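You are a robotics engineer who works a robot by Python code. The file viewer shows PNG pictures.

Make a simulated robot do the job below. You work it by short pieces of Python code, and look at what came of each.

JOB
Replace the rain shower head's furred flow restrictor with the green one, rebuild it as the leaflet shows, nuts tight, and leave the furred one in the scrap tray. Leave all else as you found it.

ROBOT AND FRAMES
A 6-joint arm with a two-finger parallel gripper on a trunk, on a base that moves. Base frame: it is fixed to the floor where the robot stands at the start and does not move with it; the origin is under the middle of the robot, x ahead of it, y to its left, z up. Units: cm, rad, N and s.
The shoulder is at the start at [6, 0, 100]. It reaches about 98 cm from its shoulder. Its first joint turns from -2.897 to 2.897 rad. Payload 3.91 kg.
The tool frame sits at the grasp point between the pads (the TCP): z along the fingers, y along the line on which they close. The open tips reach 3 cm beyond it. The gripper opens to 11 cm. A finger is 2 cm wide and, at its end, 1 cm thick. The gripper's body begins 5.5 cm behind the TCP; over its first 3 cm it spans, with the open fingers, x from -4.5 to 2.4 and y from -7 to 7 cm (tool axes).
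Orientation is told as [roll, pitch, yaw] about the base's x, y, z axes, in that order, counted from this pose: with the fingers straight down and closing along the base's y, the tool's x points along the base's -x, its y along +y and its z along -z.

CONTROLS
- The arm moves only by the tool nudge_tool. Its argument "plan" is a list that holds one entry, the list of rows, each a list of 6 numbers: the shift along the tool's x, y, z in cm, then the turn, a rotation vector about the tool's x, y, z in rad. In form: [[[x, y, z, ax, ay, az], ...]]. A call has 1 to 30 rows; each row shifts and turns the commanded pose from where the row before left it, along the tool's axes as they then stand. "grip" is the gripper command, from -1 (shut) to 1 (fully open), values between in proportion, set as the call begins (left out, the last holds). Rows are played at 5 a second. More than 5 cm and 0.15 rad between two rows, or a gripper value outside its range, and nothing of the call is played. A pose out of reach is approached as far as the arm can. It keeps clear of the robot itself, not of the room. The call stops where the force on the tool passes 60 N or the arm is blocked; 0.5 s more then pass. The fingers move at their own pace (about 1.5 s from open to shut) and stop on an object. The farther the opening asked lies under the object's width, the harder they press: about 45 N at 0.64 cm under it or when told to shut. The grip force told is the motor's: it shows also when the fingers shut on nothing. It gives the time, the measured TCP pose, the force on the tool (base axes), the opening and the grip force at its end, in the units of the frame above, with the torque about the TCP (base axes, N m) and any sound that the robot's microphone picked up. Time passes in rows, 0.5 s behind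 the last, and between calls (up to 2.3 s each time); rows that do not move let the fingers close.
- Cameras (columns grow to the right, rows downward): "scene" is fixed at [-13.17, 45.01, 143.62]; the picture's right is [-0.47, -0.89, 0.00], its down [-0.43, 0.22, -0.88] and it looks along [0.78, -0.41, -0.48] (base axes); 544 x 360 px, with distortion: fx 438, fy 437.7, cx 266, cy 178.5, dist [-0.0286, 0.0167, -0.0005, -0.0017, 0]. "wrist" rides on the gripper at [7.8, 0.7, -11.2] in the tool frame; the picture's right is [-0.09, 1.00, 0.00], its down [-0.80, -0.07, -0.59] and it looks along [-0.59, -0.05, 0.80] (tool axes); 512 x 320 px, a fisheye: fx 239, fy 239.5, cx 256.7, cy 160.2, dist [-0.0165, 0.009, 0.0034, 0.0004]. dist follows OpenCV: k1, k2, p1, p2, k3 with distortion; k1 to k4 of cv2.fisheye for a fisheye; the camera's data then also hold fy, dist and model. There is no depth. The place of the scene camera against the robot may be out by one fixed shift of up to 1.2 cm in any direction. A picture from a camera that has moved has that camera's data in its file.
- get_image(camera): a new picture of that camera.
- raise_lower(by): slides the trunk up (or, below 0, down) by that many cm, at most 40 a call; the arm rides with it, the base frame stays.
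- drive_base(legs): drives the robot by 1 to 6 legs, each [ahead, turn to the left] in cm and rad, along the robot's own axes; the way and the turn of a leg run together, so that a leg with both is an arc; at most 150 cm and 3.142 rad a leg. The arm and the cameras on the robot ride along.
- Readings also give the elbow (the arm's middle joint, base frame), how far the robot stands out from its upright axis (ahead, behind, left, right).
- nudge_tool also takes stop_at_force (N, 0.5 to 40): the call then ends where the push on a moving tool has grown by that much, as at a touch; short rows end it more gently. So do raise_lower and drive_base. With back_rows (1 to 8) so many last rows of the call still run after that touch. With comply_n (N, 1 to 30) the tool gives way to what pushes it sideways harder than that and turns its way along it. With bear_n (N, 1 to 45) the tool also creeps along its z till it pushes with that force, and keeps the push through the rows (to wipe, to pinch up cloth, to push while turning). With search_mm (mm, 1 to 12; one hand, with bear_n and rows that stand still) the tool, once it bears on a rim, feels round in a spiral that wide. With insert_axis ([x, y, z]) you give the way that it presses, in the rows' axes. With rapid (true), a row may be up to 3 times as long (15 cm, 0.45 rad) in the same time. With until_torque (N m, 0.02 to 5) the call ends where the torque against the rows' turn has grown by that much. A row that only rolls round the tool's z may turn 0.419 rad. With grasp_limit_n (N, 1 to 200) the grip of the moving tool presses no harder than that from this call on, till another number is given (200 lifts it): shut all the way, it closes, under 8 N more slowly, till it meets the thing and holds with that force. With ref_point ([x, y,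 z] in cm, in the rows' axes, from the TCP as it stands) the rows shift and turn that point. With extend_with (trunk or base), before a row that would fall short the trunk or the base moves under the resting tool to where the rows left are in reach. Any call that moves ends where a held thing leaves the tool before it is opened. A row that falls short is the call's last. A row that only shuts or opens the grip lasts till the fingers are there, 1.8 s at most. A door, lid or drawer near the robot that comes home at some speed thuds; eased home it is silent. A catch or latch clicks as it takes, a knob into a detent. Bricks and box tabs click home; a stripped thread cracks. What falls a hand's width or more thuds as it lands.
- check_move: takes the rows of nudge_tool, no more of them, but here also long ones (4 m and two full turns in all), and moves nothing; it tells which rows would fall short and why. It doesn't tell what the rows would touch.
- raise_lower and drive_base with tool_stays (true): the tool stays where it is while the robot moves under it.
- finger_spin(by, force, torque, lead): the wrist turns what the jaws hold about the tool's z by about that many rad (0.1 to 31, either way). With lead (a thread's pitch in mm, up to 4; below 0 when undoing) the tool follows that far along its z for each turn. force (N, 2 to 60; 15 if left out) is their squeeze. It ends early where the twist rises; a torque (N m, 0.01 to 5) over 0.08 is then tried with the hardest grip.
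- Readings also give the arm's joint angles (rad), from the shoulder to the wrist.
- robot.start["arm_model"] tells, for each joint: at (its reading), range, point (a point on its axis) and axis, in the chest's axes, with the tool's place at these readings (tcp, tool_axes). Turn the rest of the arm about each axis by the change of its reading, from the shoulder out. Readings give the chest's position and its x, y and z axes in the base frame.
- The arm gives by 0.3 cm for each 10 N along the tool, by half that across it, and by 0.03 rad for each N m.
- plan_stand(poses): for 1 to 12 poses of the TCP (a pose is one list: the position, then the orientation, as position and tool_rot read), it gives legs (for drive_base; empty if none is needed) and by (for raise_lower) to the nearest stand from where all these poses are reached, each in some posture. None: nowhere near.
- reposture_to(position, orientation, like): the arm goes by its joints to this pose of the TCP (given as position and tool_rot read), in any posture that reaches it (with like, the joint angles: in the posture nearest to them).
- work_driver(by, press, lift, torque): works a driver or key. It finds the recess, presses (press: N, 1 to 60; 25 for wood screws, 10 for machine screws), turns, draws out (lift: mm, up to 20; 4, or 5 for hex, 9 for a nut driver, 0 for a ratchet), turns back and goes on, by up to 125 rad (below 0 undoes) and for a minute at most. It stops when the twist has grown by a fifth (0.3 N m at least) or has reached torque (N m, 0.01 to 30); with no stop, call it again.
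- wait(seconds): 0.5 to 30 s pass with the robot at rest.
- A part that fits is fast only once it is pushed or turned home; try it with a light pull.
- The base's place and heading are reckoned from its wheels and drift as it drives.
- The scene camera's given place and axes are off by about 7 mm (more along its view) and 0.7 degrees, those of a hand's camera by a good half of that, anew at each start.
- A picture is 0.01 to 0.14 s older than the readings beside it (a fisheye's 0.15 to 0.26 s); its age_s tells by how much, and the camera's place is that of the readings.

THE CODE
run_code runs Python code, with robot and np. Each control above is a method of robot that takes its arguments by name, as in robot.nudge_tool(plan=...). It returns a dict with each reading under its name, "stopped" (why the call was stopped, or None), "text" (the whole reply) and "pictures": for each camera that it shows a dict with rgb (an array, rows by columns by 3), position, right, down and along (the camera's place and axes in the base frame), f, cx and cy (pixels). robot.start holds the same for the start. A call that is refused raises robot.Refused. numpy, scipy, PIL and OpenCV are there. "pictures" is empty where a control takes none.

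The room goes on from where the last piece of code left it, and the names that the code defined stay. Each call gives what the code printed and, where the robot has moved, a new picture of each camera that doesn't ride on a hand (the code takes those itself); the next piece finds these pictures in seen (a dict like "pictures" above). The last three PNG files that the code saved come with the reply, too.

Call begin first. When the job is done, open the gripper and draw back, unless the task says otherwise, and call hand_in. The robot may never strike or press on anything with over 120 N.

Request:
begin()

```text
The code runs in /workdir/runs/start0.
clock: 0.0
position: [34.2, -25.96, 105.67]
tool_rot: [-0.001, -0.002, 0.0]
wrist_force: [1.0, 1.1, 0.3]
torque: [0.0, 0.01, -0.02]
width: 11.01
finger_force: 0.1
joint angles: [0.745, 0.0, 0.0, 2.051, 0.0, 1.091, -0.745]
elbow: [8.75, -2.65, 140.08]
trunk travel left (down, up): [-42.5, 18.5]
robot x, y, heading: [0.1, 0.58, -0.001]
stands out: [39.9, 26.0, 26.3, 33.0]
chest position: [-0.02, -0.03, 100.02]
chest axes: [[1.0, 0.0001, 0.0], [-0.0001, 1.0, 0.0], [0.0, 0.0, 1.0]]
at 0 s; pictures: scene
```

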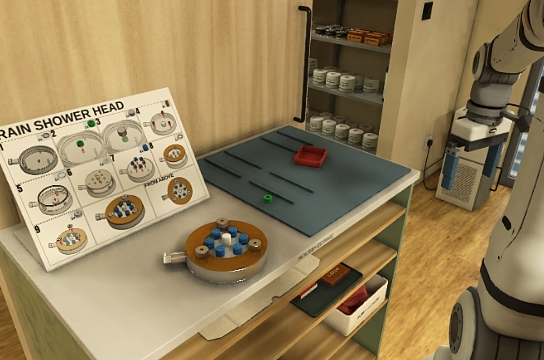

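```python
import numpy as np, cv2
from PIL import Image
print(robot.start.keys())
print(robot.start['arm_model'])
print(robot.start['text'])
s=robot.get_image(camera='scene')
print(s.keys())
w=robot.get_image(camera='wrist')
p=s['pictures']['scene']; q=w['pictures']['wrist']
print({k:v for k,v in p.items() if k!='rgb'})
print({k:v for k,v in q.items() if k!='rgb'})
Image.fromarray(p['rgb']).resize((1632,1080),Image.LANCZOS).save('s.png')
Image.fromarray(q['rgb']).resize((1024,640),Image.LANCZOS).save('w.png')
```

```text
dict_keys(['stopped', 'text', 'clock', 'position', 'tool_rot', 'wrist_force', 'torque', 'width', 'finger_force', 'joint angles', 'elbow', 'trunk travel left (down, up)', 'robot x, y, heading', 'stands out', 'chest position', 'chest axes', 'pictures', 'arm_model'])
{'at': [0.74438, -0.00017, 0.0, 2.05129, 0.0, 1.09048, -0.74438], 'range': [[-2.86234, 2.86234], [-1.46608, 2.05949], [0.0, 0.0], [0.03491, 2.56563], [-2.86234, 2.86234], [-2.00713, 2.00713], [-3.00197, 3.00197]], 'point': [[6.0, 0.0, -15.98], [6.0, 0.0, 0.02], [6.0, 0.0, 12.02], [8.77, -2.56, 40.02], [17.78, -10.86, 37.9], [34.19, -25.97, 26.27], [34.19, -25.97, 19.27]], 'axis': [[0.0, 0.0, -1.0], [0.6776, 0.7355, 0.0], [0.0, 0.0, 0.0], [0.6776, 0.7355, 0.0], [0.6523, -0.6009, -0.462], [0.6775, 0.7355, 0.0], [0.0, -0.0001, -1.0]], 'slides': [False, False, False, False, False, False, False], 'tcp': [34.19, -25.98, 5.77], 'tool_axes': [[-1.0, 0.0, 0.0], [0.0, 1.0, -0.0001], [0.0, -0.0001, -1.0]]}
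clock: 0.0
position: [34.2, -25.96, 105.67]
tool_rot: [-0.001, -0.002, 0.0]
wrist_force: [1.0, 1.1, 0.3]
torque: [0.0, 0.01, -0.02]
width: 11.01
finger_force: 0.1
joint angles: [0.745, 0.0, 0.0, 2.051, 0.0, 1.091, -0.745]
elbow: [8.75, -2.65, 140.08]
trunk travel left (down, up): [-42.5, 18.5]
robot x, y, heading: [0.1, 0.58, -0.001]
stands out: [39.9, 26.0, 26.3, 33.0]
chest position: [-0.02, -0.03, 100.02]
chest axes: [[1.0, 0.0001, 0.0], [-0.0001, 1.0, 0.0], [0.0, 0.0, 1.0]]
dict_keys(['stopped', 'text', 'taken', 'pictures'])
{'position': array([-13.17,  45.01, 143.62]), 'right': array([-0.465 , -0.8853,  0.    ]), 'down': array([-0.4277,  0.2246, -0.8755]), 'along': array([ 0.7751, -0.4071, -0.4831]), 'f': 438.0, 'cx': 266.0, 'cy': 178.5, 'fy': 437.7, 'dist': array([-0.0286,  0.0167, -0.0005, -0.0017,  0.    ]), 'model': 'radial', 'age_s': 0.032}
{'position': array([ 26.37, -25.33, 117.06]), 'right': array([ 8.720e-02,  9.962e-01, -8.000e-04]), 'down': array([ 0.8007, -0.0696,  0.595 ]), 'along': array([ 0.5926, -0.0525, -0.8037]), 'f': 239.0, 'cx': 256.7, 'cy': 160.2, 'fy': 239.5, 'dist': array([-0.0165,  0.009 ,  0.0034,  0.0004]), 'model': 'fisheye', 'age_s': 0.259}
at 0 s; pictures: s.png, w.png
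```

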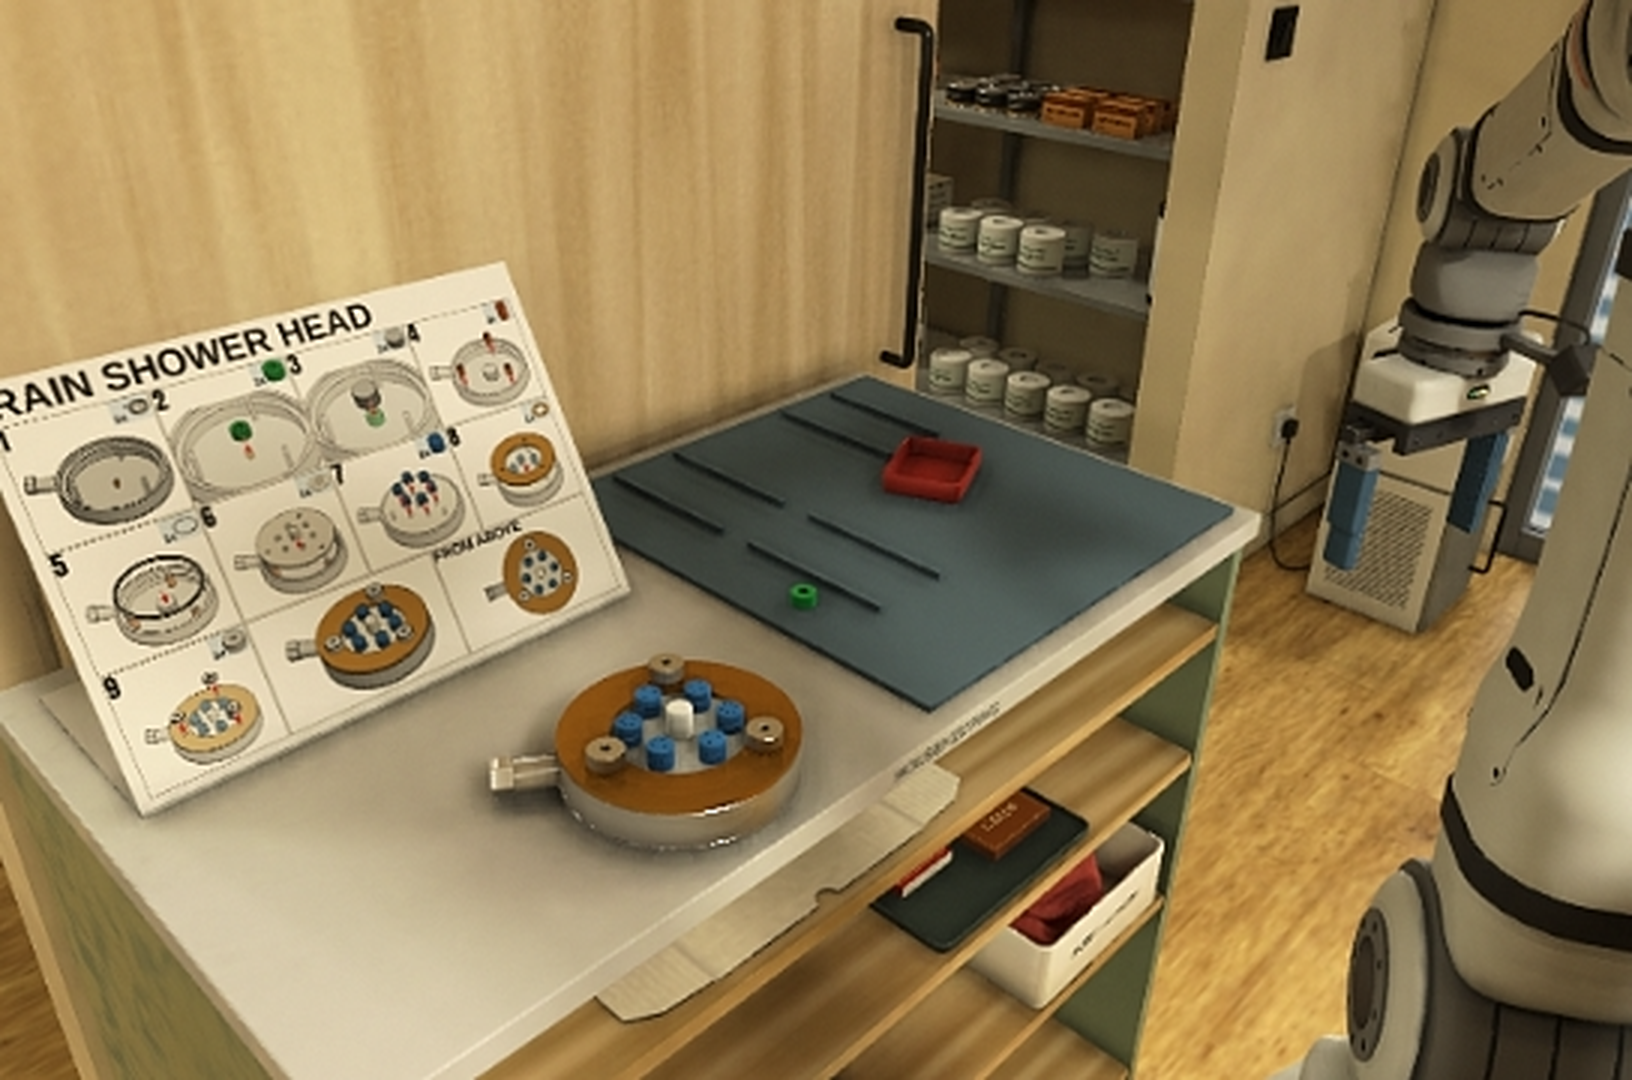

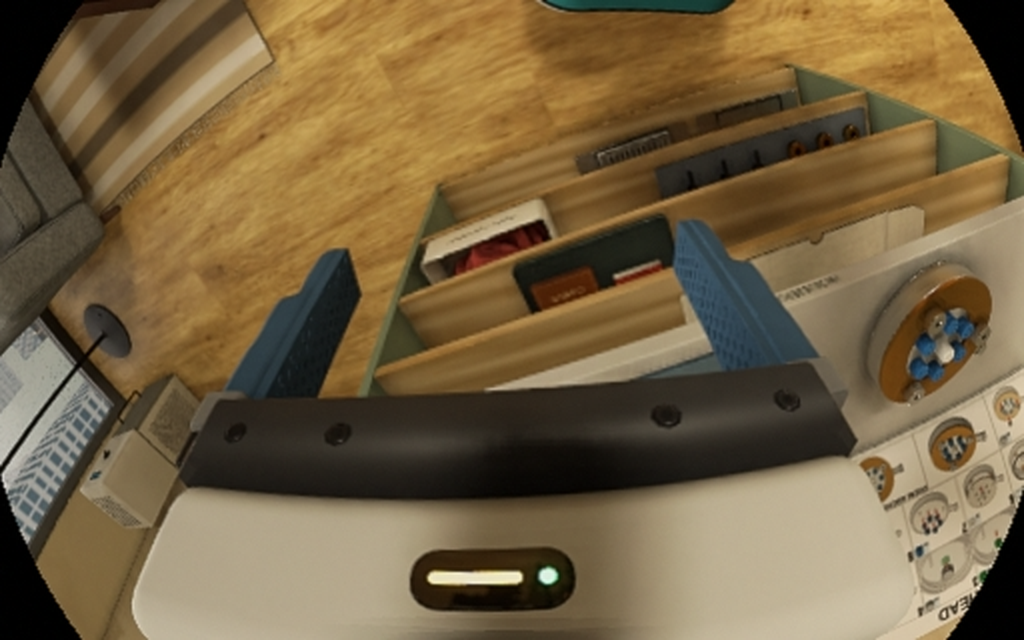

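```python
from scipy.spatial.transform import Rotation as Rot
R0=np.array([[-1,0,0],[0,1,0],[0,0,-1.]])
def rpy2R(r): return Rot.from_euler('xyz',r).as_matrix()@R0
def R2rpy(R): return Rot.from_matrix(R@R0.T).as_euler('xyz')
def camK(c): return np.array([[c['f'],0,c['cx']],[0,c['fy'],c['cy']],[0,0,1.]])
def camR(c): return np.array([c['right'],c['down'],c['along']]).T
def ray(c,uv):
    uv=np.array(uv,float).reshape(-1,1,2)
    if c['model']=='fisheye':
        n=cv2.fisheye.undistortPoints(uv,camK(c),np.array(c['dist'],float))
    else:
        n=cv2.undistortPoints(uv,camK(c),np.array(c['dist'],float))
    n=n.reshape(-1,2); d=np.c_[n,np.ones(len(n))]@camR(c).T
    d/=np.linalg.norm(d,axis=1)[:,None]
    return d if len(d)>1 else d[0]
def proj(c,P):
    P=np.array(P,float).reshape(-1,3); X=(P-c['position'])@camR(c)
    if c['model']=='fisheye':
        r=np.hypot(X[:,0],X[:,1])+1e-12; th=np.arctan2(r,X[:,2]); k=c['dist']
        td=th*(1+k[0]*th**2+k[1]*th**4+k[2]*th**6+k[3]*th**8)
        uv=np.c_[c['f']*td*X[:,0]/r+c['cx'],c['fy']*td*X[:,1]/r+c['cy']]
    else:
        uv=cv2.projectPoints(X.reshape(-1,1,3),np.zeros(3),np.zeros(3),camK(c),np.array(c['dist'],float))[0].reshape(-1,2)
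    return uv if len(uv)>1 else uv[0]
def onz(c,uv,z):
    d=np.atleast_2d(ray(c,uv)); t=(z-c['position'][2])/d[:,2]
    P=c['position']+d*t[:,None]
    return P if len(P)>1 else P[0]
def tri(obs):
    A=np.zeros((3,3));b=np.zeros(3)
    for c,uv in obs:
        d=ray(c,uv);M=np.eye(3)-np.outer(d,d);A+=M;b+=M@c['position']
    P=np.linalg.solve(A,b)
    return P,[np.round(proj(c,P)-np.array(uv),1) for c,uv in obs]
np.set_printoptions(precision=2,suppress=True,linewidth=150)
print(tri([(p,(226.4,235.5)),(q,(473,177))]))
S0=p
for n,uv in dict(tl=(1258/3,510/3),fr=(405/3,1079/3),matfl=(930/3,708/3),matfr=(1232/3,511/3),matbr=(866/3,377/3),green=(803/3,596/3),tray=(932/3,470/3),lf1=(143/3,815/3),lf2=(632/3,593/3)).items():
    print(n,[onz(p,uv,z) for z in (85,90)])
Image.fromarray(p['rgb'][80:280,0:220]).resize((1320,1200),Image.BICUBIC).save('s.png')
```

```text
(array([54.51, 18.52, 90.45]), [array([0.1, 0.3]), array([0.1, 0.3])])
tl [array([ 64.78, -45.92,  85.  ]), array([ 58.14, -38.16,  90.  ])]
fr [array([37.77, 41.72, 85.  ]), array([33.43, 42.  , 90.  ])]
matfl [array([52.68, -0.71, 85.  ]), array([47.06,  3.19, 90.  ])]
matfr [array([ 65.8 , -43.54,  85.  ]), array([ 59.07, -35.99,  90.  ])]
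matbr [array([111.51, -29.57,  85.  ]), array([100.88, -23.2 ,  90.  ])]
green [array([71.23,  0.2 , 85.  ]), array([64.03,  4.02, 90.  ])]
tray [array([ 86.75, -22.85,  85.  ]), array([ 78.23, -17.06,  90.  ])]
lf1 [array([66.93, 52.38, 85.  ]), array([60.1 , 51.75, 90.  ])]
lf2 [array([78.46, 12.92, 85.  ]), array([70.65, 15.66, 90.  ])]
at 0 s; pictures: s.png
```

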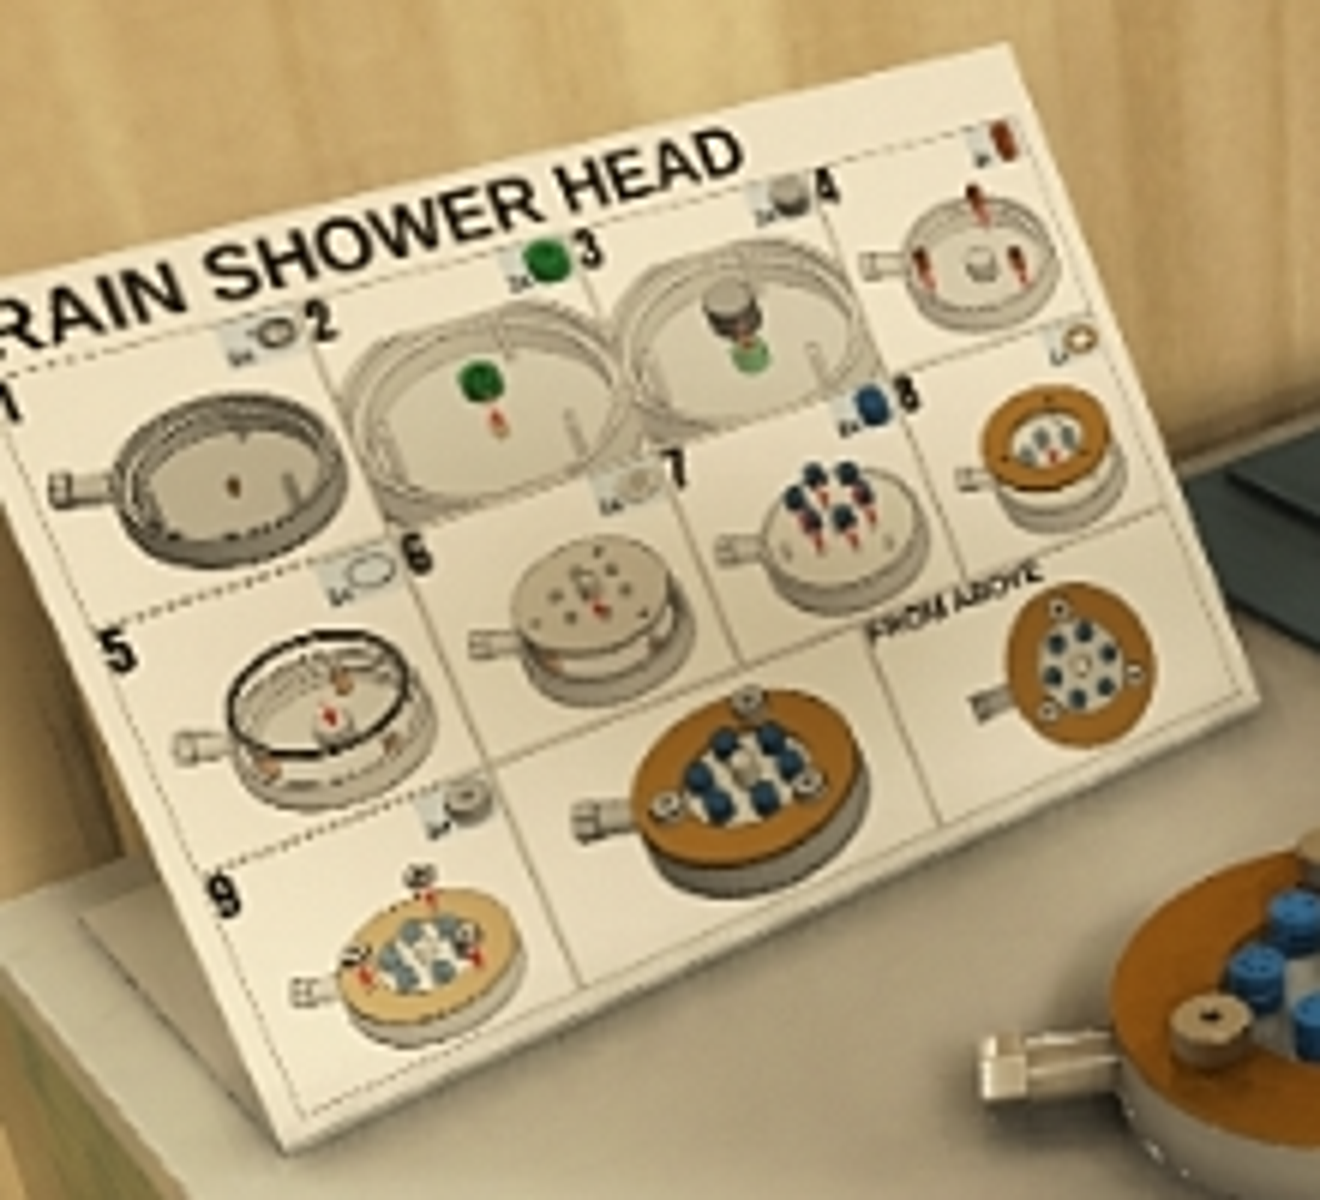

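```python
import pickle
last=dict(robot.start)
def upd(r):
    global last
    last=r; return r
def pose(): return np.array(last['position'],float), rpy2R(last['tool_rot'])
def brief(r=None):
    r=r or last
    print('t',r['clock'],'pos',r['position'],'rot',r['tool_rot'],'F',r['wrist_force'],'T',r['torque'],'w',r['width'],'gf',r['finger_force'],'stop',r['stopped'])
def mkrows(p0,Ra,p1,Rb,step=3.0,astep=0.12,nmin=1):
    rv=Rot.from_matrix(Ra.T@Rb).as_rotvec()
    n=int(max(nmin,np.ceil(np.linalg.norm(p1-p0)/step),np.ceil(np.linalg.norm(rv)/astep)))
    rows=[];R=Ra.copy();dR=Rot.from_rotvec(rv/n).as_matrix()
    for i in range(n):
        rows.append(list(map(float,np.r_[R.T@((p1-p0)/n),rv/n])));R=R@dR
    return rows
def goto(pos=None,rpy=None,R=None,step=3.0,astep=0.12,quiet=False,tail=0,**kw):
    p0,Ra=pose()
    p1=p0 if pos is None else np.array(pos,float)
    Rb=R if R is not None else (Ra if rpy is None else rpy2R(rpy))
    rows=mkrows(p0,Ra,p1,Rb,step,astep)+[[0.]*6]*tail
    for i in range(0,len(rows),30):
        r=upd(robot.nudge_tool(plan=[rows[i:i+30]],**kw))
        if r['stopped']: 
            print('STOPPED',r['text']);break
    if not quiet: brief()
    return last
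def chk(pos,rpy):
    p0,Ra=pose()
    return robot.check_move(plan=[mkrows(p0,Ra,np.array(pos,float),rpy2R(rpy),4,0.14)])['text']
pics={}
def snap(name,cam='wrist',scale=2,save=True,crop=None):
    c=robot.get_image(camera=cam)['pictures'][cam]; c=dict(c); c['tcp']=pose(); pics[name]=c
    if save: show(c,name,scale,crop)
    return c
def show(c,name,scale=2,crop=None):
    im=c['rgb']
    if crop: im=im[crop[1]:crop[3],crop[0]:crop[2]]
    Image.fromarray(im).resize((im.shape[1]*scale,im.shape[0]*scale),Image.BICUBIC).save(name+'.png')
print(chk([50,17,108],[0,0,0.3]))
r=goto([50,17,108],[0,0,0.3])
print(r['text'])
snap('a1',scale=3)
```

```text
every row is in reach
t 3.7 pos [49.99, 17.15, 108.19] rot [-0.006, 0.006, 0.295] F [-0.6, 0.2, -0.4] T [0.02, -0.03, 0.02] w 11.01 gf 0.1 stop None
clock: 3.7
position: [49.99, 17.15, 108.19]
tool_rot: [-0.006, 0.006, 0.295]
wrist_force: [-0.6, 0.2, -0.4]
torque: [0.02, -0.03, 0.02]
width: 11.01
finger_force: 0.1
joint angles: [-0.374, 0.195, 0.0, 1.745, -0.005, 1.206, 0.079]
elbow: [16.9, 4.38, 138.45]
joints allow a turn about the tool's z of: [2.793, -2.967]
trunk travel left (down, up): [-42.5, 18.5]
robot x, y, heading: [0.1, 0.58, -0.001]
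stands out: [55.1, 26.0, 26.3, 26.3]
chest position: [-0.03, -0.04, 100.02]
chest axes: [[1.0, 0.0, 0.0001], [0.0, 1.0, 0.0001], [-0.0001, -0.0001, 1.0]]
at 4 s; pictures: scene, a1.png
```

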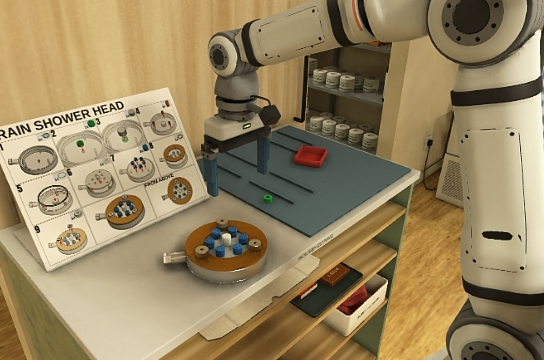

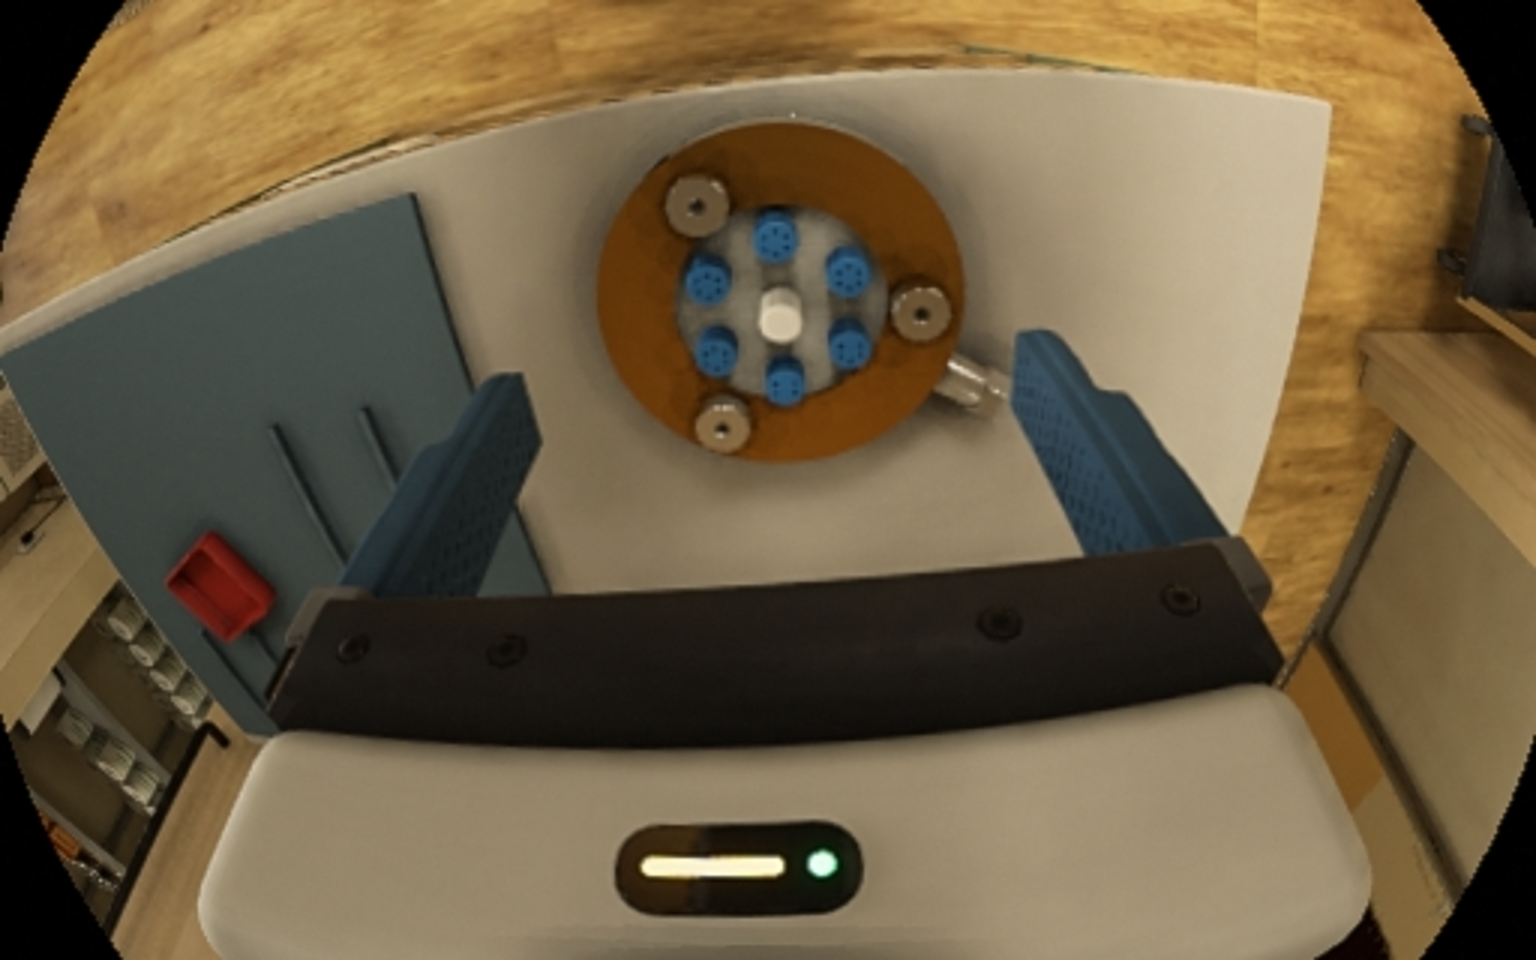

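```python
print(chk([60,28,109],[0,-0.8,0.3]))
r=goto([60,28,109],[0,-0.8,0.3],tail=2)
c=snap('l1',save=False)
def showr(c,name,scale=3,crop=None):
    im=c['rgb']
    if crop: im=im[crop[1]:crop[3],crop[0]:crop[2]]
    im=im[::-1,::-1]
    Image.fromarray(im).resize((im.shape[1]*scale,im.shape[0]*scale),Image.BICUBIC).save(name+'.png')
show(c,'l1',3)
```

```text
every row is in reach
t 5.8 pos [60.13, 27.93, 109.05] rot [0.006, -0.803, 0.306] F [0.0, -1.0, 0.0] T [0.01, 0.01, 0.02] w 11.01 gf 0.1 stop None
at 6 s; pictures: scene, l1.png
```

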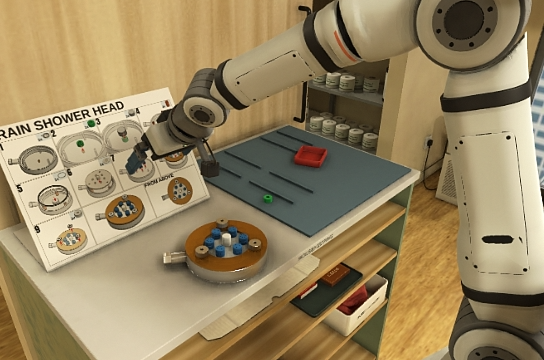

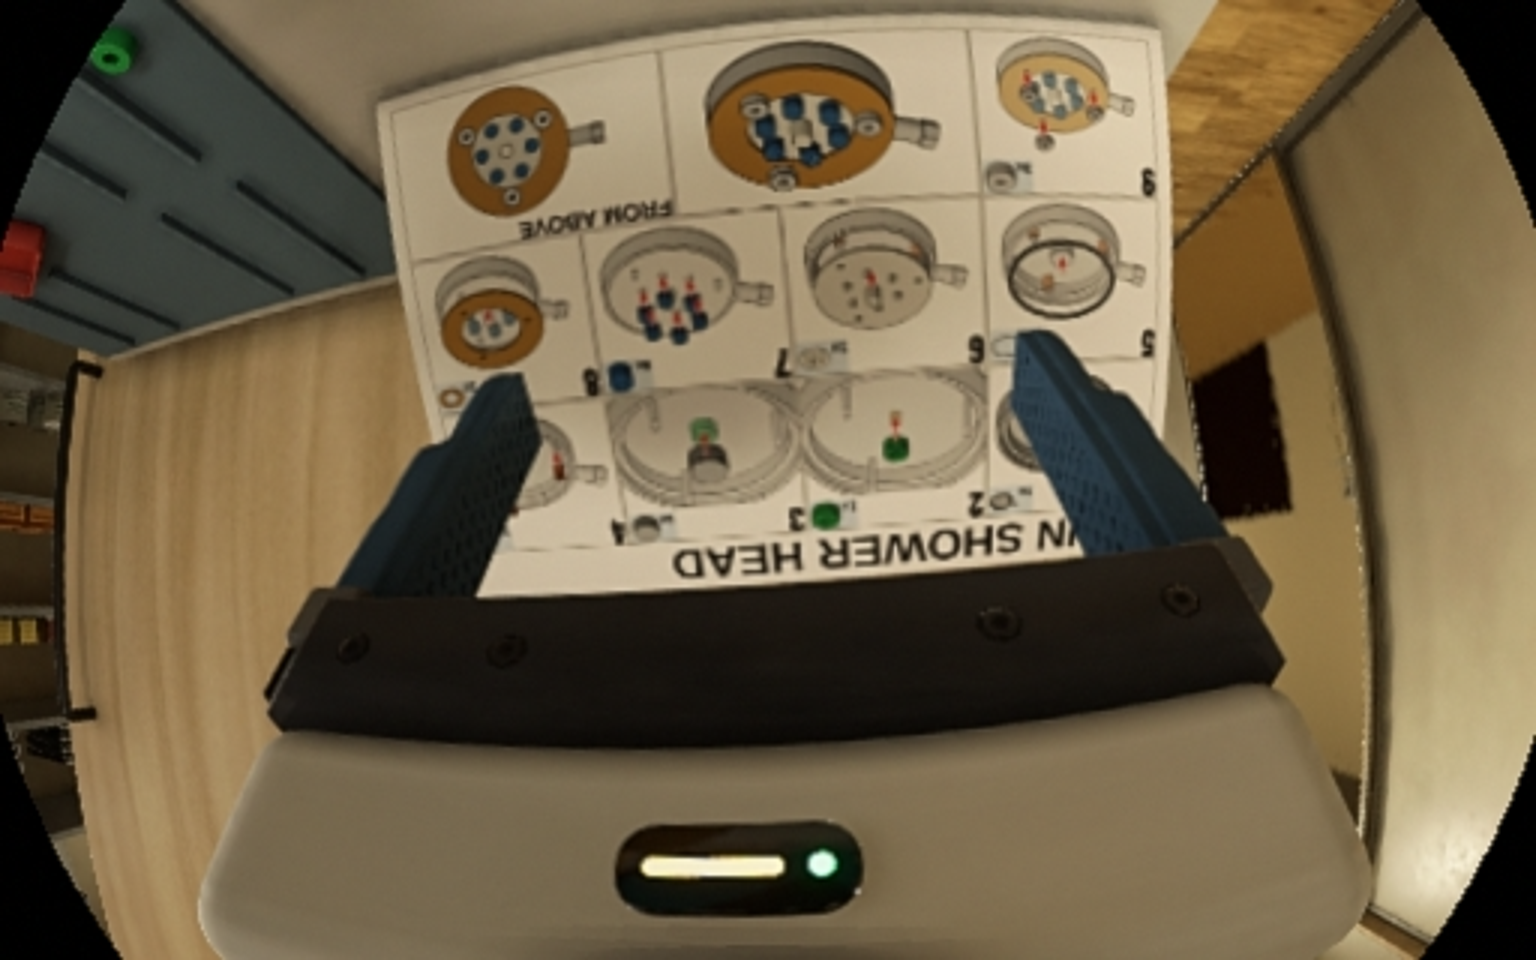

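```python
l1=pics['l1'];a1=pics['a1']
def u3(x,y,s=3,o=(0,0)): return ((x+0.5)/s-0.5+o[0],(y+0.5)/s-0.5+o[1])
print('bl',tri([(S0,u3(143,815)),(l1,u3(1160,26))]))
print('br',tri([(S0,u3(632,593)),(l1,u3(378,102))]))
print('green icon',tri([(S0,u3(273,371)),(l1,u3(826,516))]))
print('blue icon',tri([(S0,u3(435,443)),(l1,u3(621,377))]))
print('nut icon',tri([(S0,u3(233,640)),(l1,u3(1001,176))]))
print('green',tri([(S0,u3(803,590)),(l1,u3(110,57))]))
print('knob',tri([(S0,u3(680,707)),(a1,u3(780,321)),(q,(473,177))]))
print('tablecorner',tri([(S0,u3(1258,510)),(q,(243,195))]))
print('matcorner',tri([(S0,u3(930,707)),(a1,u3(412,193))]))
```

```text
bl (array([65.89, 52.21, 85.46]), [array([1.1, 1.4]), array([0.4, 2.1])])
br (array([81.07, 11.75, 83.49]), [array([ 1.2, -0.4]), array([ 1.8, -0.3])])
green icon (array([ 84.27,  37.27, 107.95]), [array([ 0.1, -0.3]), array([ 0.2, -0.4])])
blue icon (array([84.1 , 26.43, 99.99]), [array([ 0.2, -0.7]), array([ 0.6, -1. ])])
nut icon (array([73.24, 44.34, 92.68]), [array([0.4, 1. ]), array([0.1, 1.5])])
green (array([68.5 ,  1.58, 87.99]), [array([ 0.6, -1.5]), array([ 1.7, -2.6])])
knob (array([54.55, 18.49, 90.46]), [array([0.2, 0.3]), array([ 0.4, -0.2]), array([-0. ,  0.5])])
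tablecorner (array([ 49.3 , -28.89,  95.37]), [array([2.7, 4.2]), array([2.1, 8.4])])
matcorner (array([52.86, -1.  , 85.08]), [array([ 1. , -0.4]), array([1.4, 0.4])])
at 6 s; pictures: none, as the robot has not moved
```

```python
hh=np.array([0.95,0.312,0]);uu=np.array([0.312,-0.95,0]);nn=-0.875*hh+np.array([0,0,0.486]);vv=0.486*hh+np.array([0,0,0.875])
O=np.array([66,52,85.])
def rect(c,name,u0,u1,v0,v1,ppc=45):
    us=np.arange(u0,u1,1/ppc);vs=np.arange(v1,v0,-1/ppc)
    U,V=np.meshgrid(us,vs);P=O+U[...,None]*uu+V[...,None]*vv
    uv=proj(c,P.reshape(-1,3)).reshape(len(vs),len(us),2).astype(np.float32)
    Image.fromarray(cv2.remap(c['rgb'],uv[...,0],uv[...,1],cv2.INTER_CUBIC)).save(name+'.png')
P=O+15*uu+24*vv+8.5*nn
print(P,chk(P,[0,-1.03,0.317]))
goto(P,[0,-1.03,0.317],tail=2,step=2)
c=snap('l2',save=False);rect(c,'l2',0,30,13,30)
P=O+30*uu+24*vv+8.5*nn
goto(P,[0,-1.03,0.317],tail=2,step=2)
c=snap('l3',save=False);rect(c,'l3',14,44,13,30)
```

```text
[ 74.7   39.07 110.13] every row is in reach
t 8.3 pos [74.79, 38.89, 110.13] rot [0.016, -1.03, 0.302] F [-0.5, -0.4, -0.1] T [-0.02, 0.02, 0.01] w 11.01 gf 0.1 stop None
t 10.4 pos [79.13, 24.84, 110.43] rot [-0.009, -1.027, 0.321] F [-0.1, 0.6, 0.4] T [-0.01, -0.04, -0.02] w 11.01 gf 0.0 stop None
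at 10 s; pictures: scene, l2.png, l3.png
```

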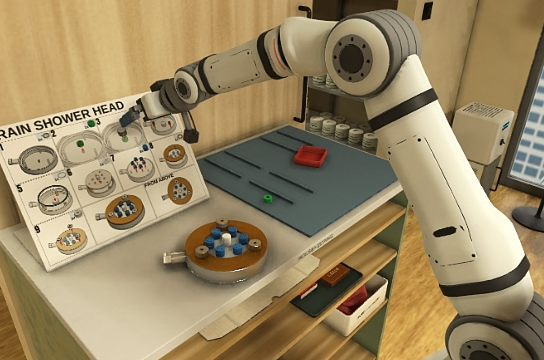

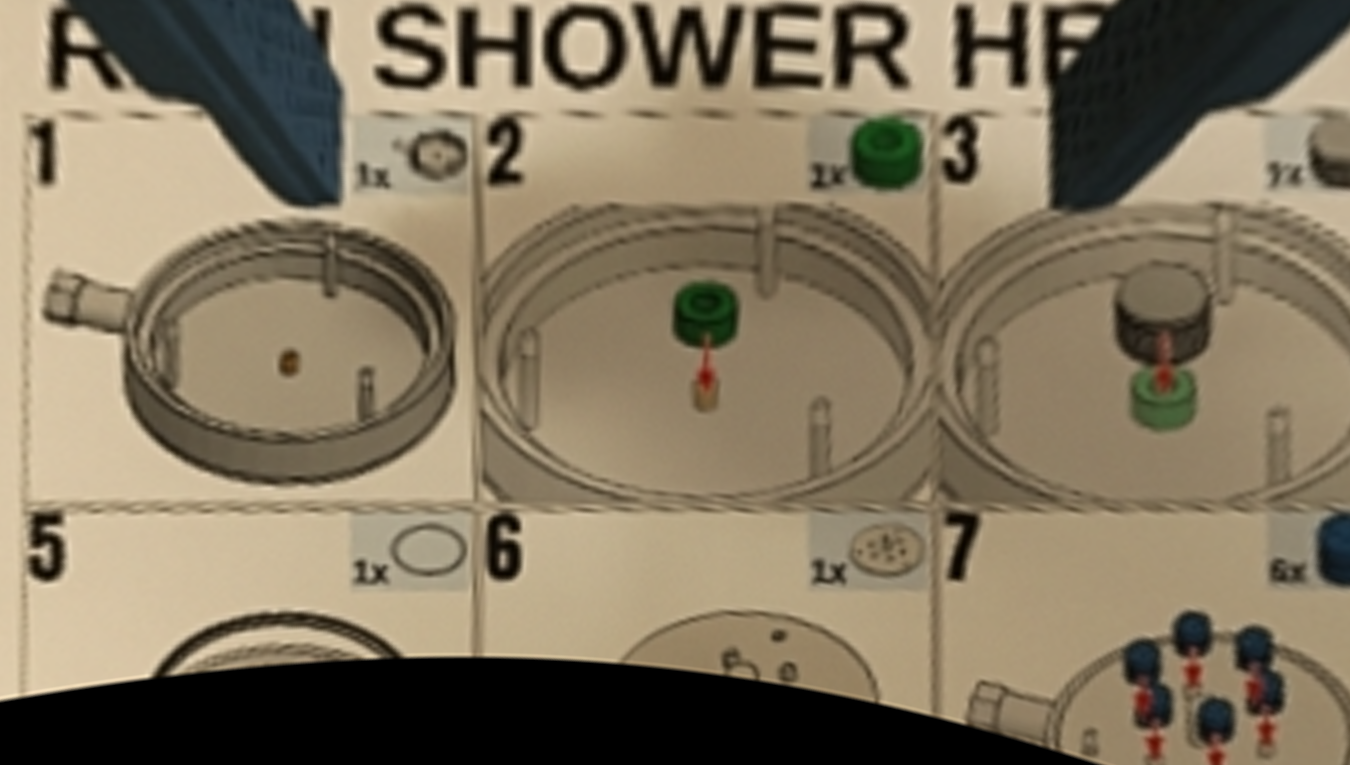

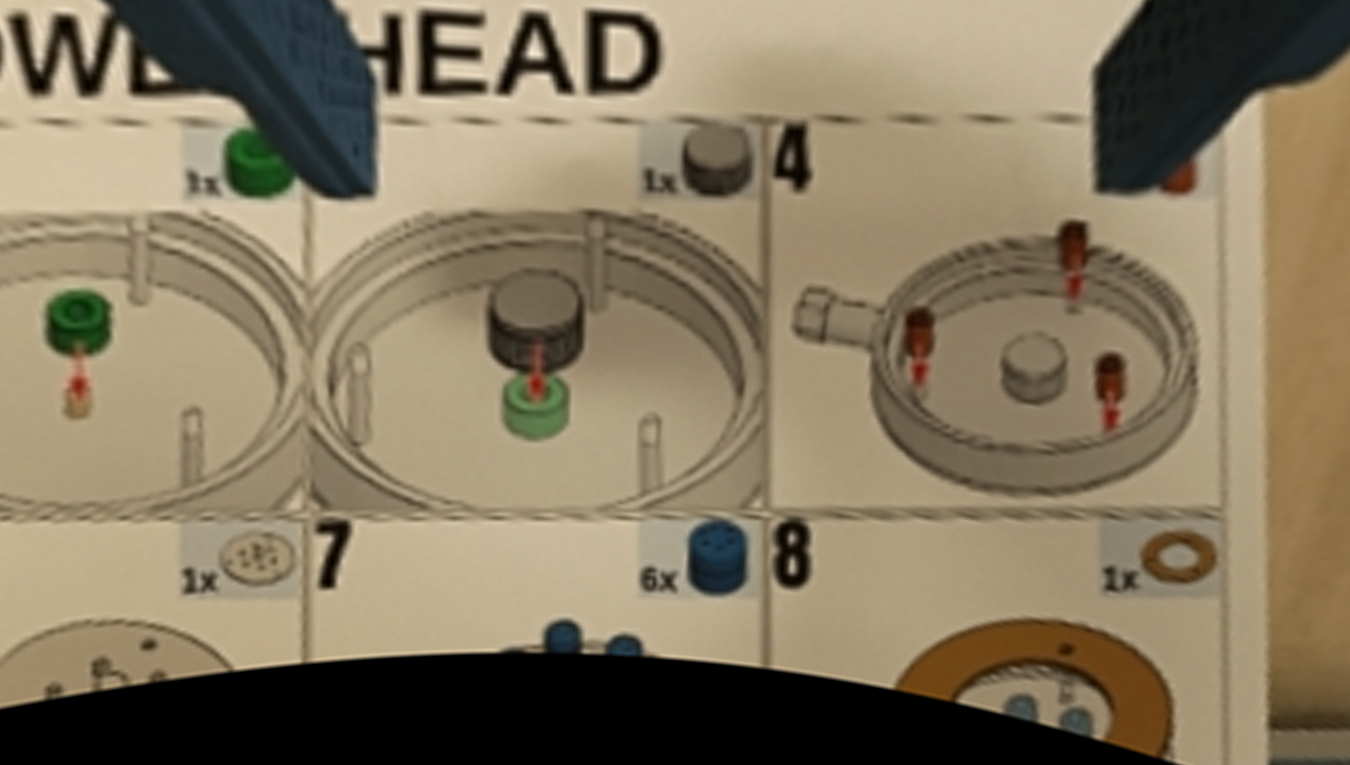

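```python
P=O+30*uu+16*vv+9*nn
goto(P,[0,-0.95,0.317],tail=2,step=2)
c=snap('l4',save=False);rect(c,'l4',14,44,2,20)
P=O+13*uu+16*vv+9*nn
goto(P,[0,-0.95,0.317],tail=2,step=2)
c=snap('l5',save=False);rect(c,'l5',0,30,2,20)
```

```text
t 11.9 pos [75.32, 23.38, 103.16] rot [0.003, -0.954, 0.315] F [-0.7, -0.7, -0.4] T [0.0, 0.01, 0.0] w 11.01 gf 0.1 stop None
t 14.3 pos [70.05, 39.83, 103.38] rot [-0.009, -0.945, 0.321] F [0.1, -0.3, -0.9] T [-0.03, 0.01, -0.02] w 11.01 gf 0.0 stop None
at 14 s; pictures: scene, l4.png, l5.png
```

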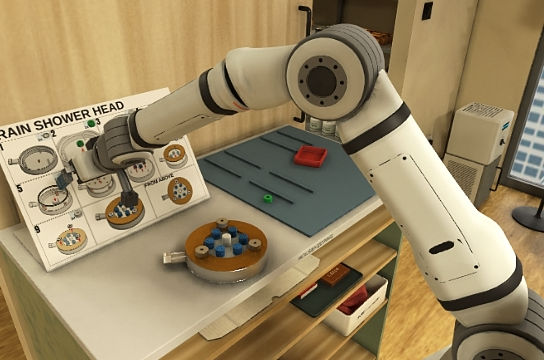

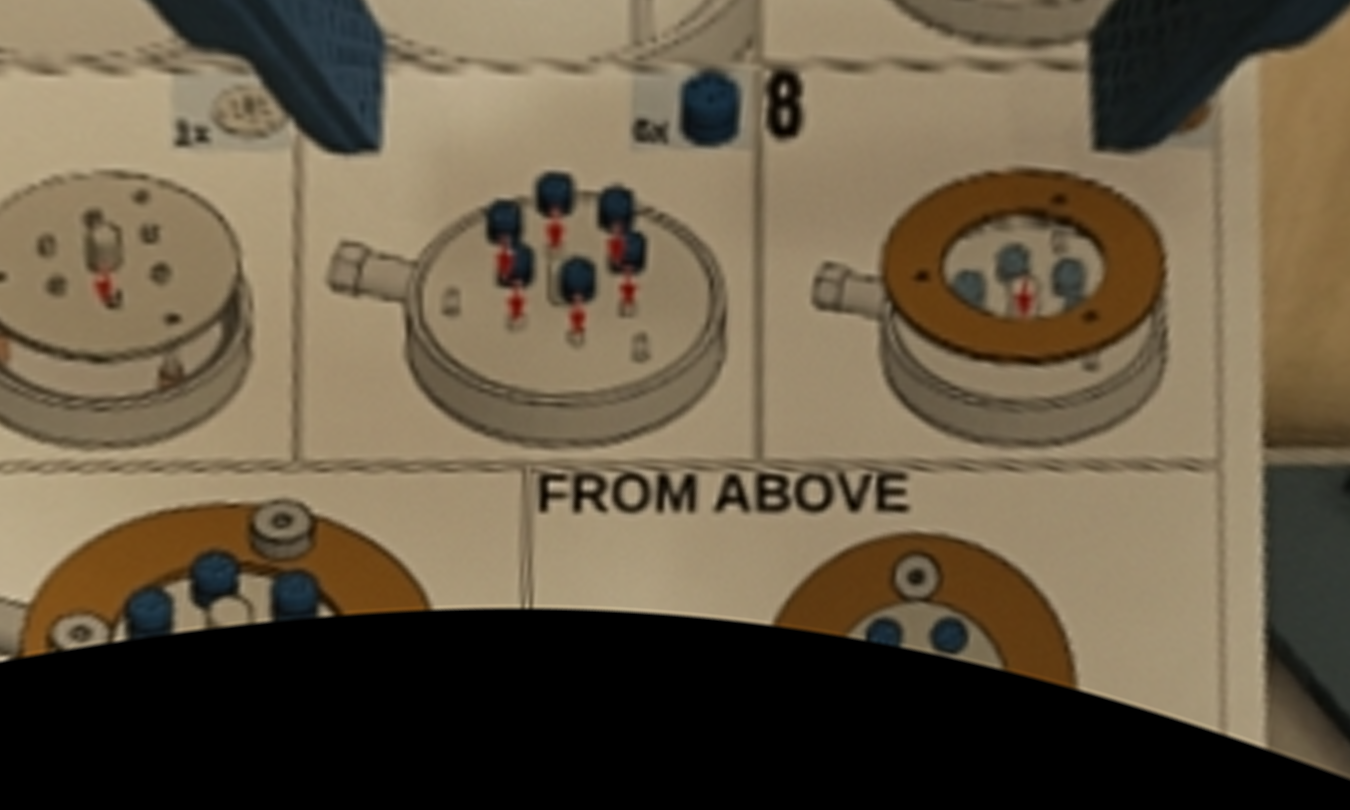

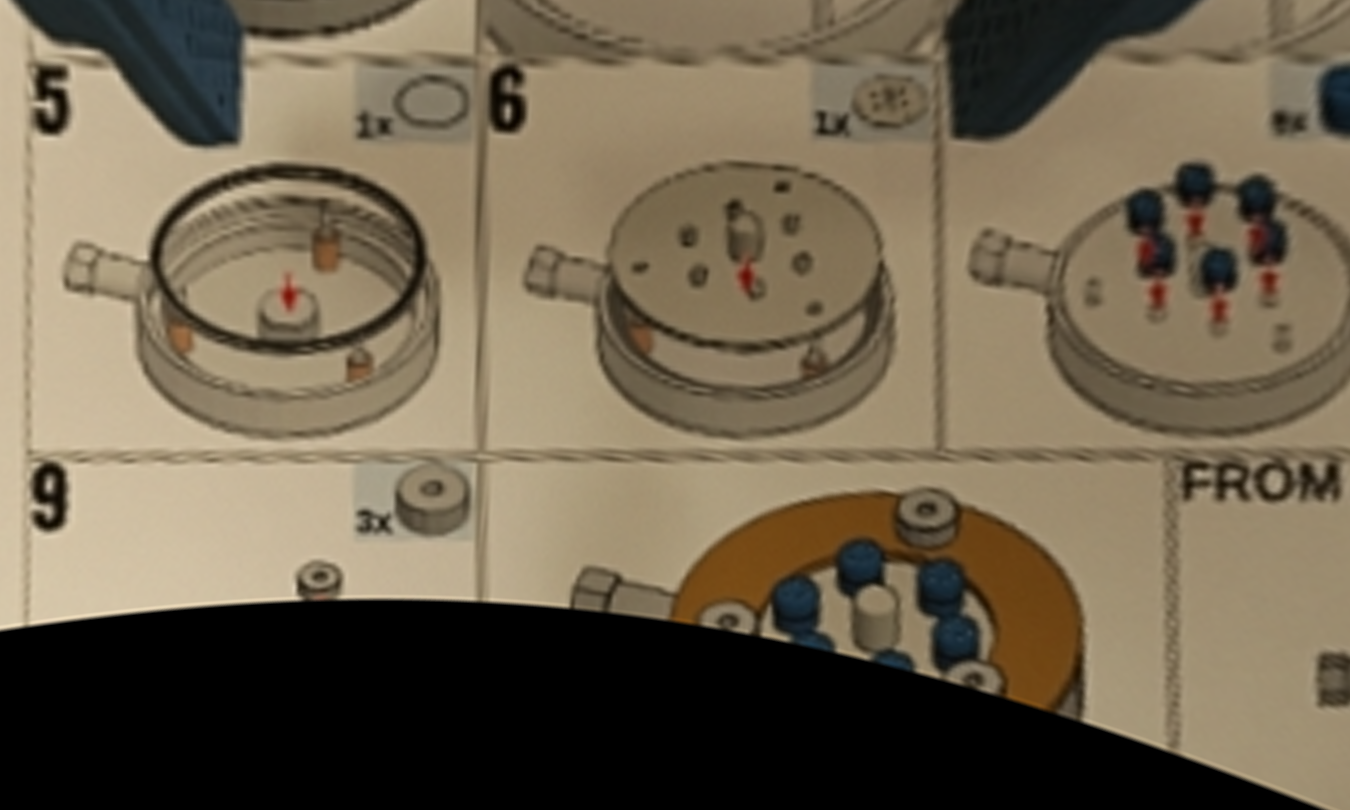

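```python
goto([60,28,108],[0,-0.7,0.3],quiet=True)
goto([54.5,18.5,104],[0,0,0.3],tail=2)
goto([56.5,19,97],[0,0,0.3],tail=2,step=2)
c=snap('b1',scale=3)
```

```text
t 17.7 pos [54.5, 18.46, 103.79] rot [-0.006, 0.003, 0.295] F [-0.6, -0.6, 0.1] T [0.01, 0.01, 0.02] w 11.01 gf 0.0 stop None
t 19.0 pos [56.57, 19.18, 97.04] rot [0.002, -0.003, 0.303] F [-0.5, 0.2, -0.4] T [-0.02, -0.01, -0.02] w 11.01 gf 0.0 stop None
at 19 s; pictures: scene, b1.png
```

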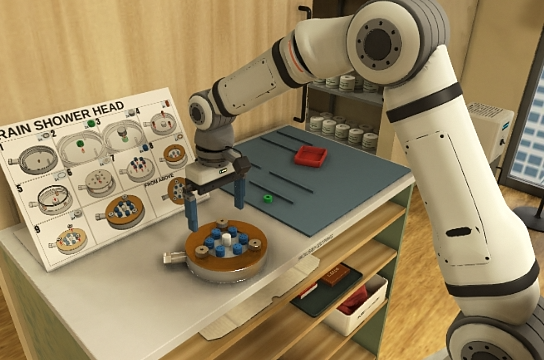

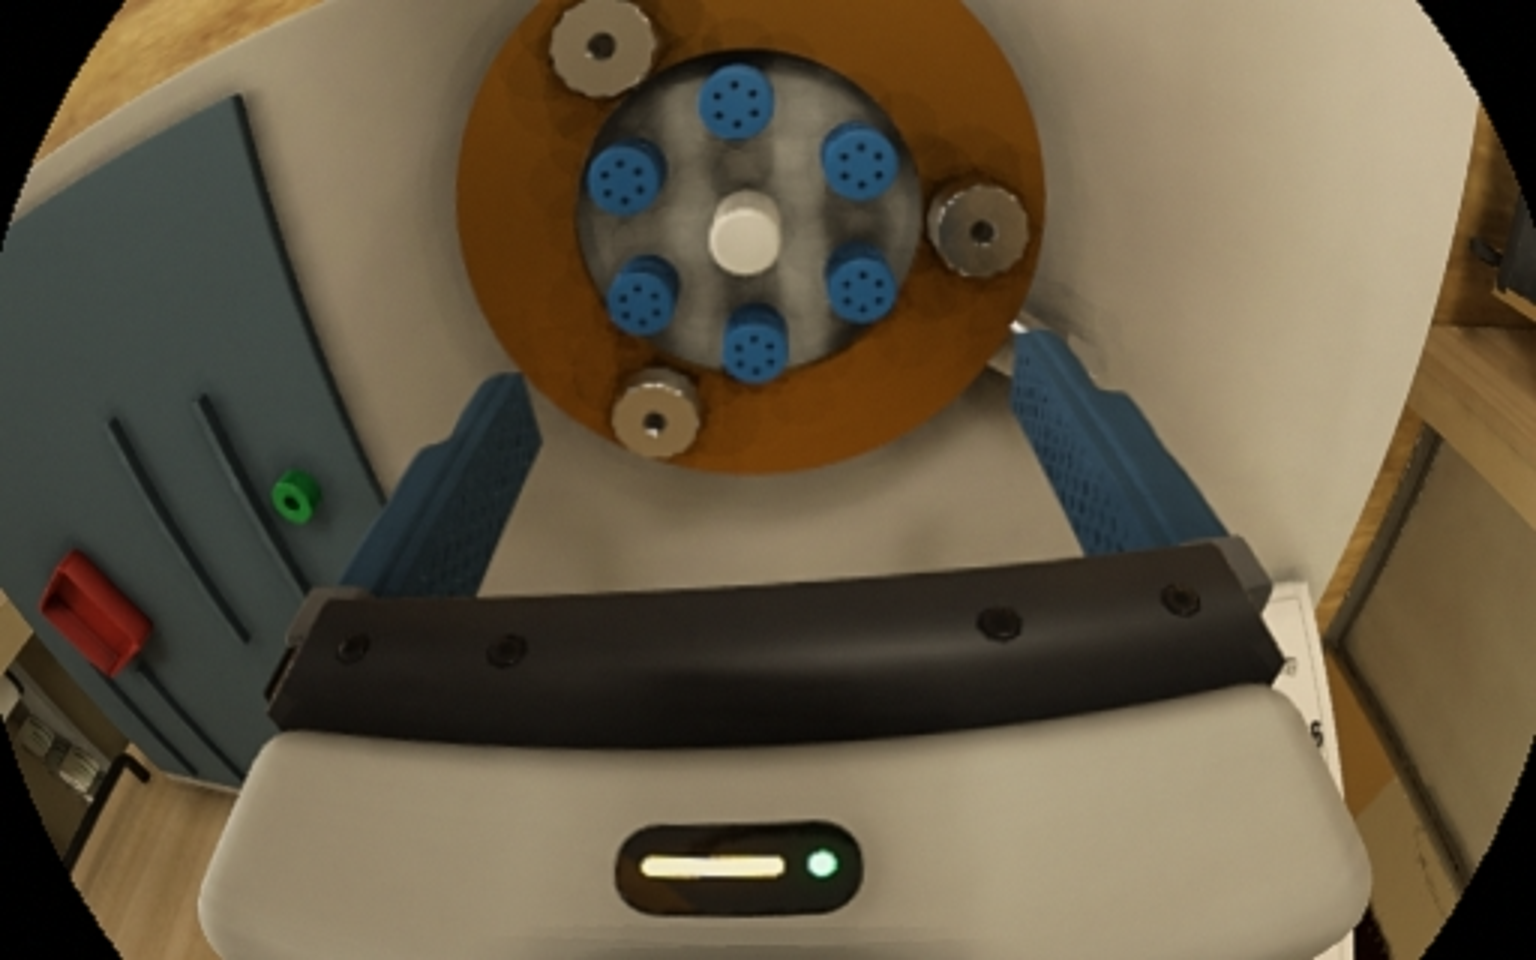

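```python
HC=np.array([54.55,18.5])
def fw(yaw): return np.array([np.cos(yaw),np.sin(yaw)])
views=[]
def calview(pos,rpy):
    goto(pos,rpy,tail=3,step=2.5)
    n='c%d'%len(views); c=snap(n,save=False); c['joints']=last['joint angles']; views.append(c)
for yaw in [0.3,-0.5,-1.3,-2.0]:
    calview([*(HC+0.5*fw(yaw)),96],[0,0,yaw])
for yaw in [-1.3,0.3,1.1,1.9]:
    calview([*(HC-1*fw(yaw)),100],[0,0,yaw])
calview([*(HC+0.5*fw(2.5)),96],[0,0,2.5])
calview([*(HC+0.5*fw(1.2)),96],[0,0,1.2])
calview([*(HC-2*fw(0.3)),97],[0,-0.4,0.3])
calview([*(HC+2*fw(0.3)),97],[0,0.35,0.3])
calview([HC[0],HC[1]+2,98],[-0.0+0.3,0,0.3])
calview([HC[0],HC[1]-2,98],[-0.3,0,0.3])
calview([*(HC-2*fw(0.3)),104],[0,0,0.3])
M=np.vstack([np.hstack([v['rgb'][:220] for v in views[i:i+3]]) for i in range(0,15,3)])
Image.fromarray(M).save('m.png')
```

```text
t 19.9 pos [54.93, 18.56, 96.1] rot [0.002, 0.0, 0.3] F [-0.4, -0.2, -0.3] T [0.0, 0.02, 0.03] w 11.01 gf 0.1 stop None
t 22.0 pos [55.1, 18.32, 95.97] rot [-0.005, 0.003, -0.501] F [0.3, 0.9, -0.5] T [-0.01, 0.02, 0.01] w 11.01 gf 0.1 stop None
t 24.1 pos [54.73, 18.1, 95.95] rot [0.002, 0.001, -1.302] F [0.1, 0.7, -0.8] T [0.02, 0.01, -0.01] w 11.01 gf 0.0 stop None
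t 26.0 pos [54.46, 17.97, 95.98] rot [0.001, 0.001, -1.997] F [0.4, -1.1, 0.0] T [0.0, -0.02, 0.02] w 11.01 gf 0.1 stop None
t 27.9 pos [54.08, 19.49, 100.06] rot [-0.007, -0.006, -1.303] F [-0.5, 0.0, -0.1] T [0.0, -0.02, 0.02] w 11.01 gf 0.1 stop None
t 31.4 pos [53.87, 18.18, 100.11] rot [0.004, -0.001, 0.303] F [-0.2, 0.8, 0.5] T [0.0, 0.01, -0.01] w 11.01 gf 0.0 stop None
t 33.5 pos [53.96, 17.59, 99.84] rot [-0.008, -0.001, 1.097] F [-0.4, -0.3, 0.3] T [0.02, 0.04, -0.02] w 11.01 gf 0.1 stop None
t 35.6 pos [54.78, 17.64, 100.07] rot [0.004, -0.004, 1.899] F [0.6, -0.3, -0.2] T [-0.02, 0.03, 0.02] w 11.01 gf 0.1 stop None
t 37.5 pos [54.32, 18.71, 95.96] rot [-0.001, 0.003, 2.501] F [0.3, 0.4, 0.4] T [-0.01, -0.01, -0.01] w 11.01 gf 0.1 stop None
t 40.4 pos [54.64, 18.91, 95.99] rot [-0.003, 0.003, 1.197] F [0.2, 0.9, -1.4] T [-0.01, -0.01, 0.03] w 11.01 gf 0.2 stop None
t 42.9 pos [52.68, 17.92, 96.96] rot [0.008, -0.397, 0.3] F [0.3, 0.4, 0.0] T [-0.02, -0.01, 0.01] w 11.01 gf 0.1 stop None
t 45.0 pos [56.39, 18.97, 96.99] rot [0.005, 0.347, 0.303] F [0.9, 0.3, -1.0] T [0.0, 0.0, -0.01] w 11.01 gf 0.1 stop None
t 46.5 pos [54.57, 20.66, 98.14] rot [0.288, -0.004, 0.298] F [0.0, -1.0, 0.5] T [0.01, 0.02, 0.03] w 11.01 gf 0.1 stop None
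t 48.2 pos [54.56, 16.52, 97.86] rot [-0.296, 0.006, 0.306] F [0.2, 0.1, 0.2] T [0.0, 0.02, -0.01] w 11.01 gf 0.1 stop None
t 49.5 pos [52.74, 18.07, 103.92] rot [-0.001, -0.002, 0.298] F [-0.9, -0.2, -0.1] T [0.01, 0.01, 0.02] w 11.01 gf 0.1 stop None
at 50 s; pictures: scene, m.png
```

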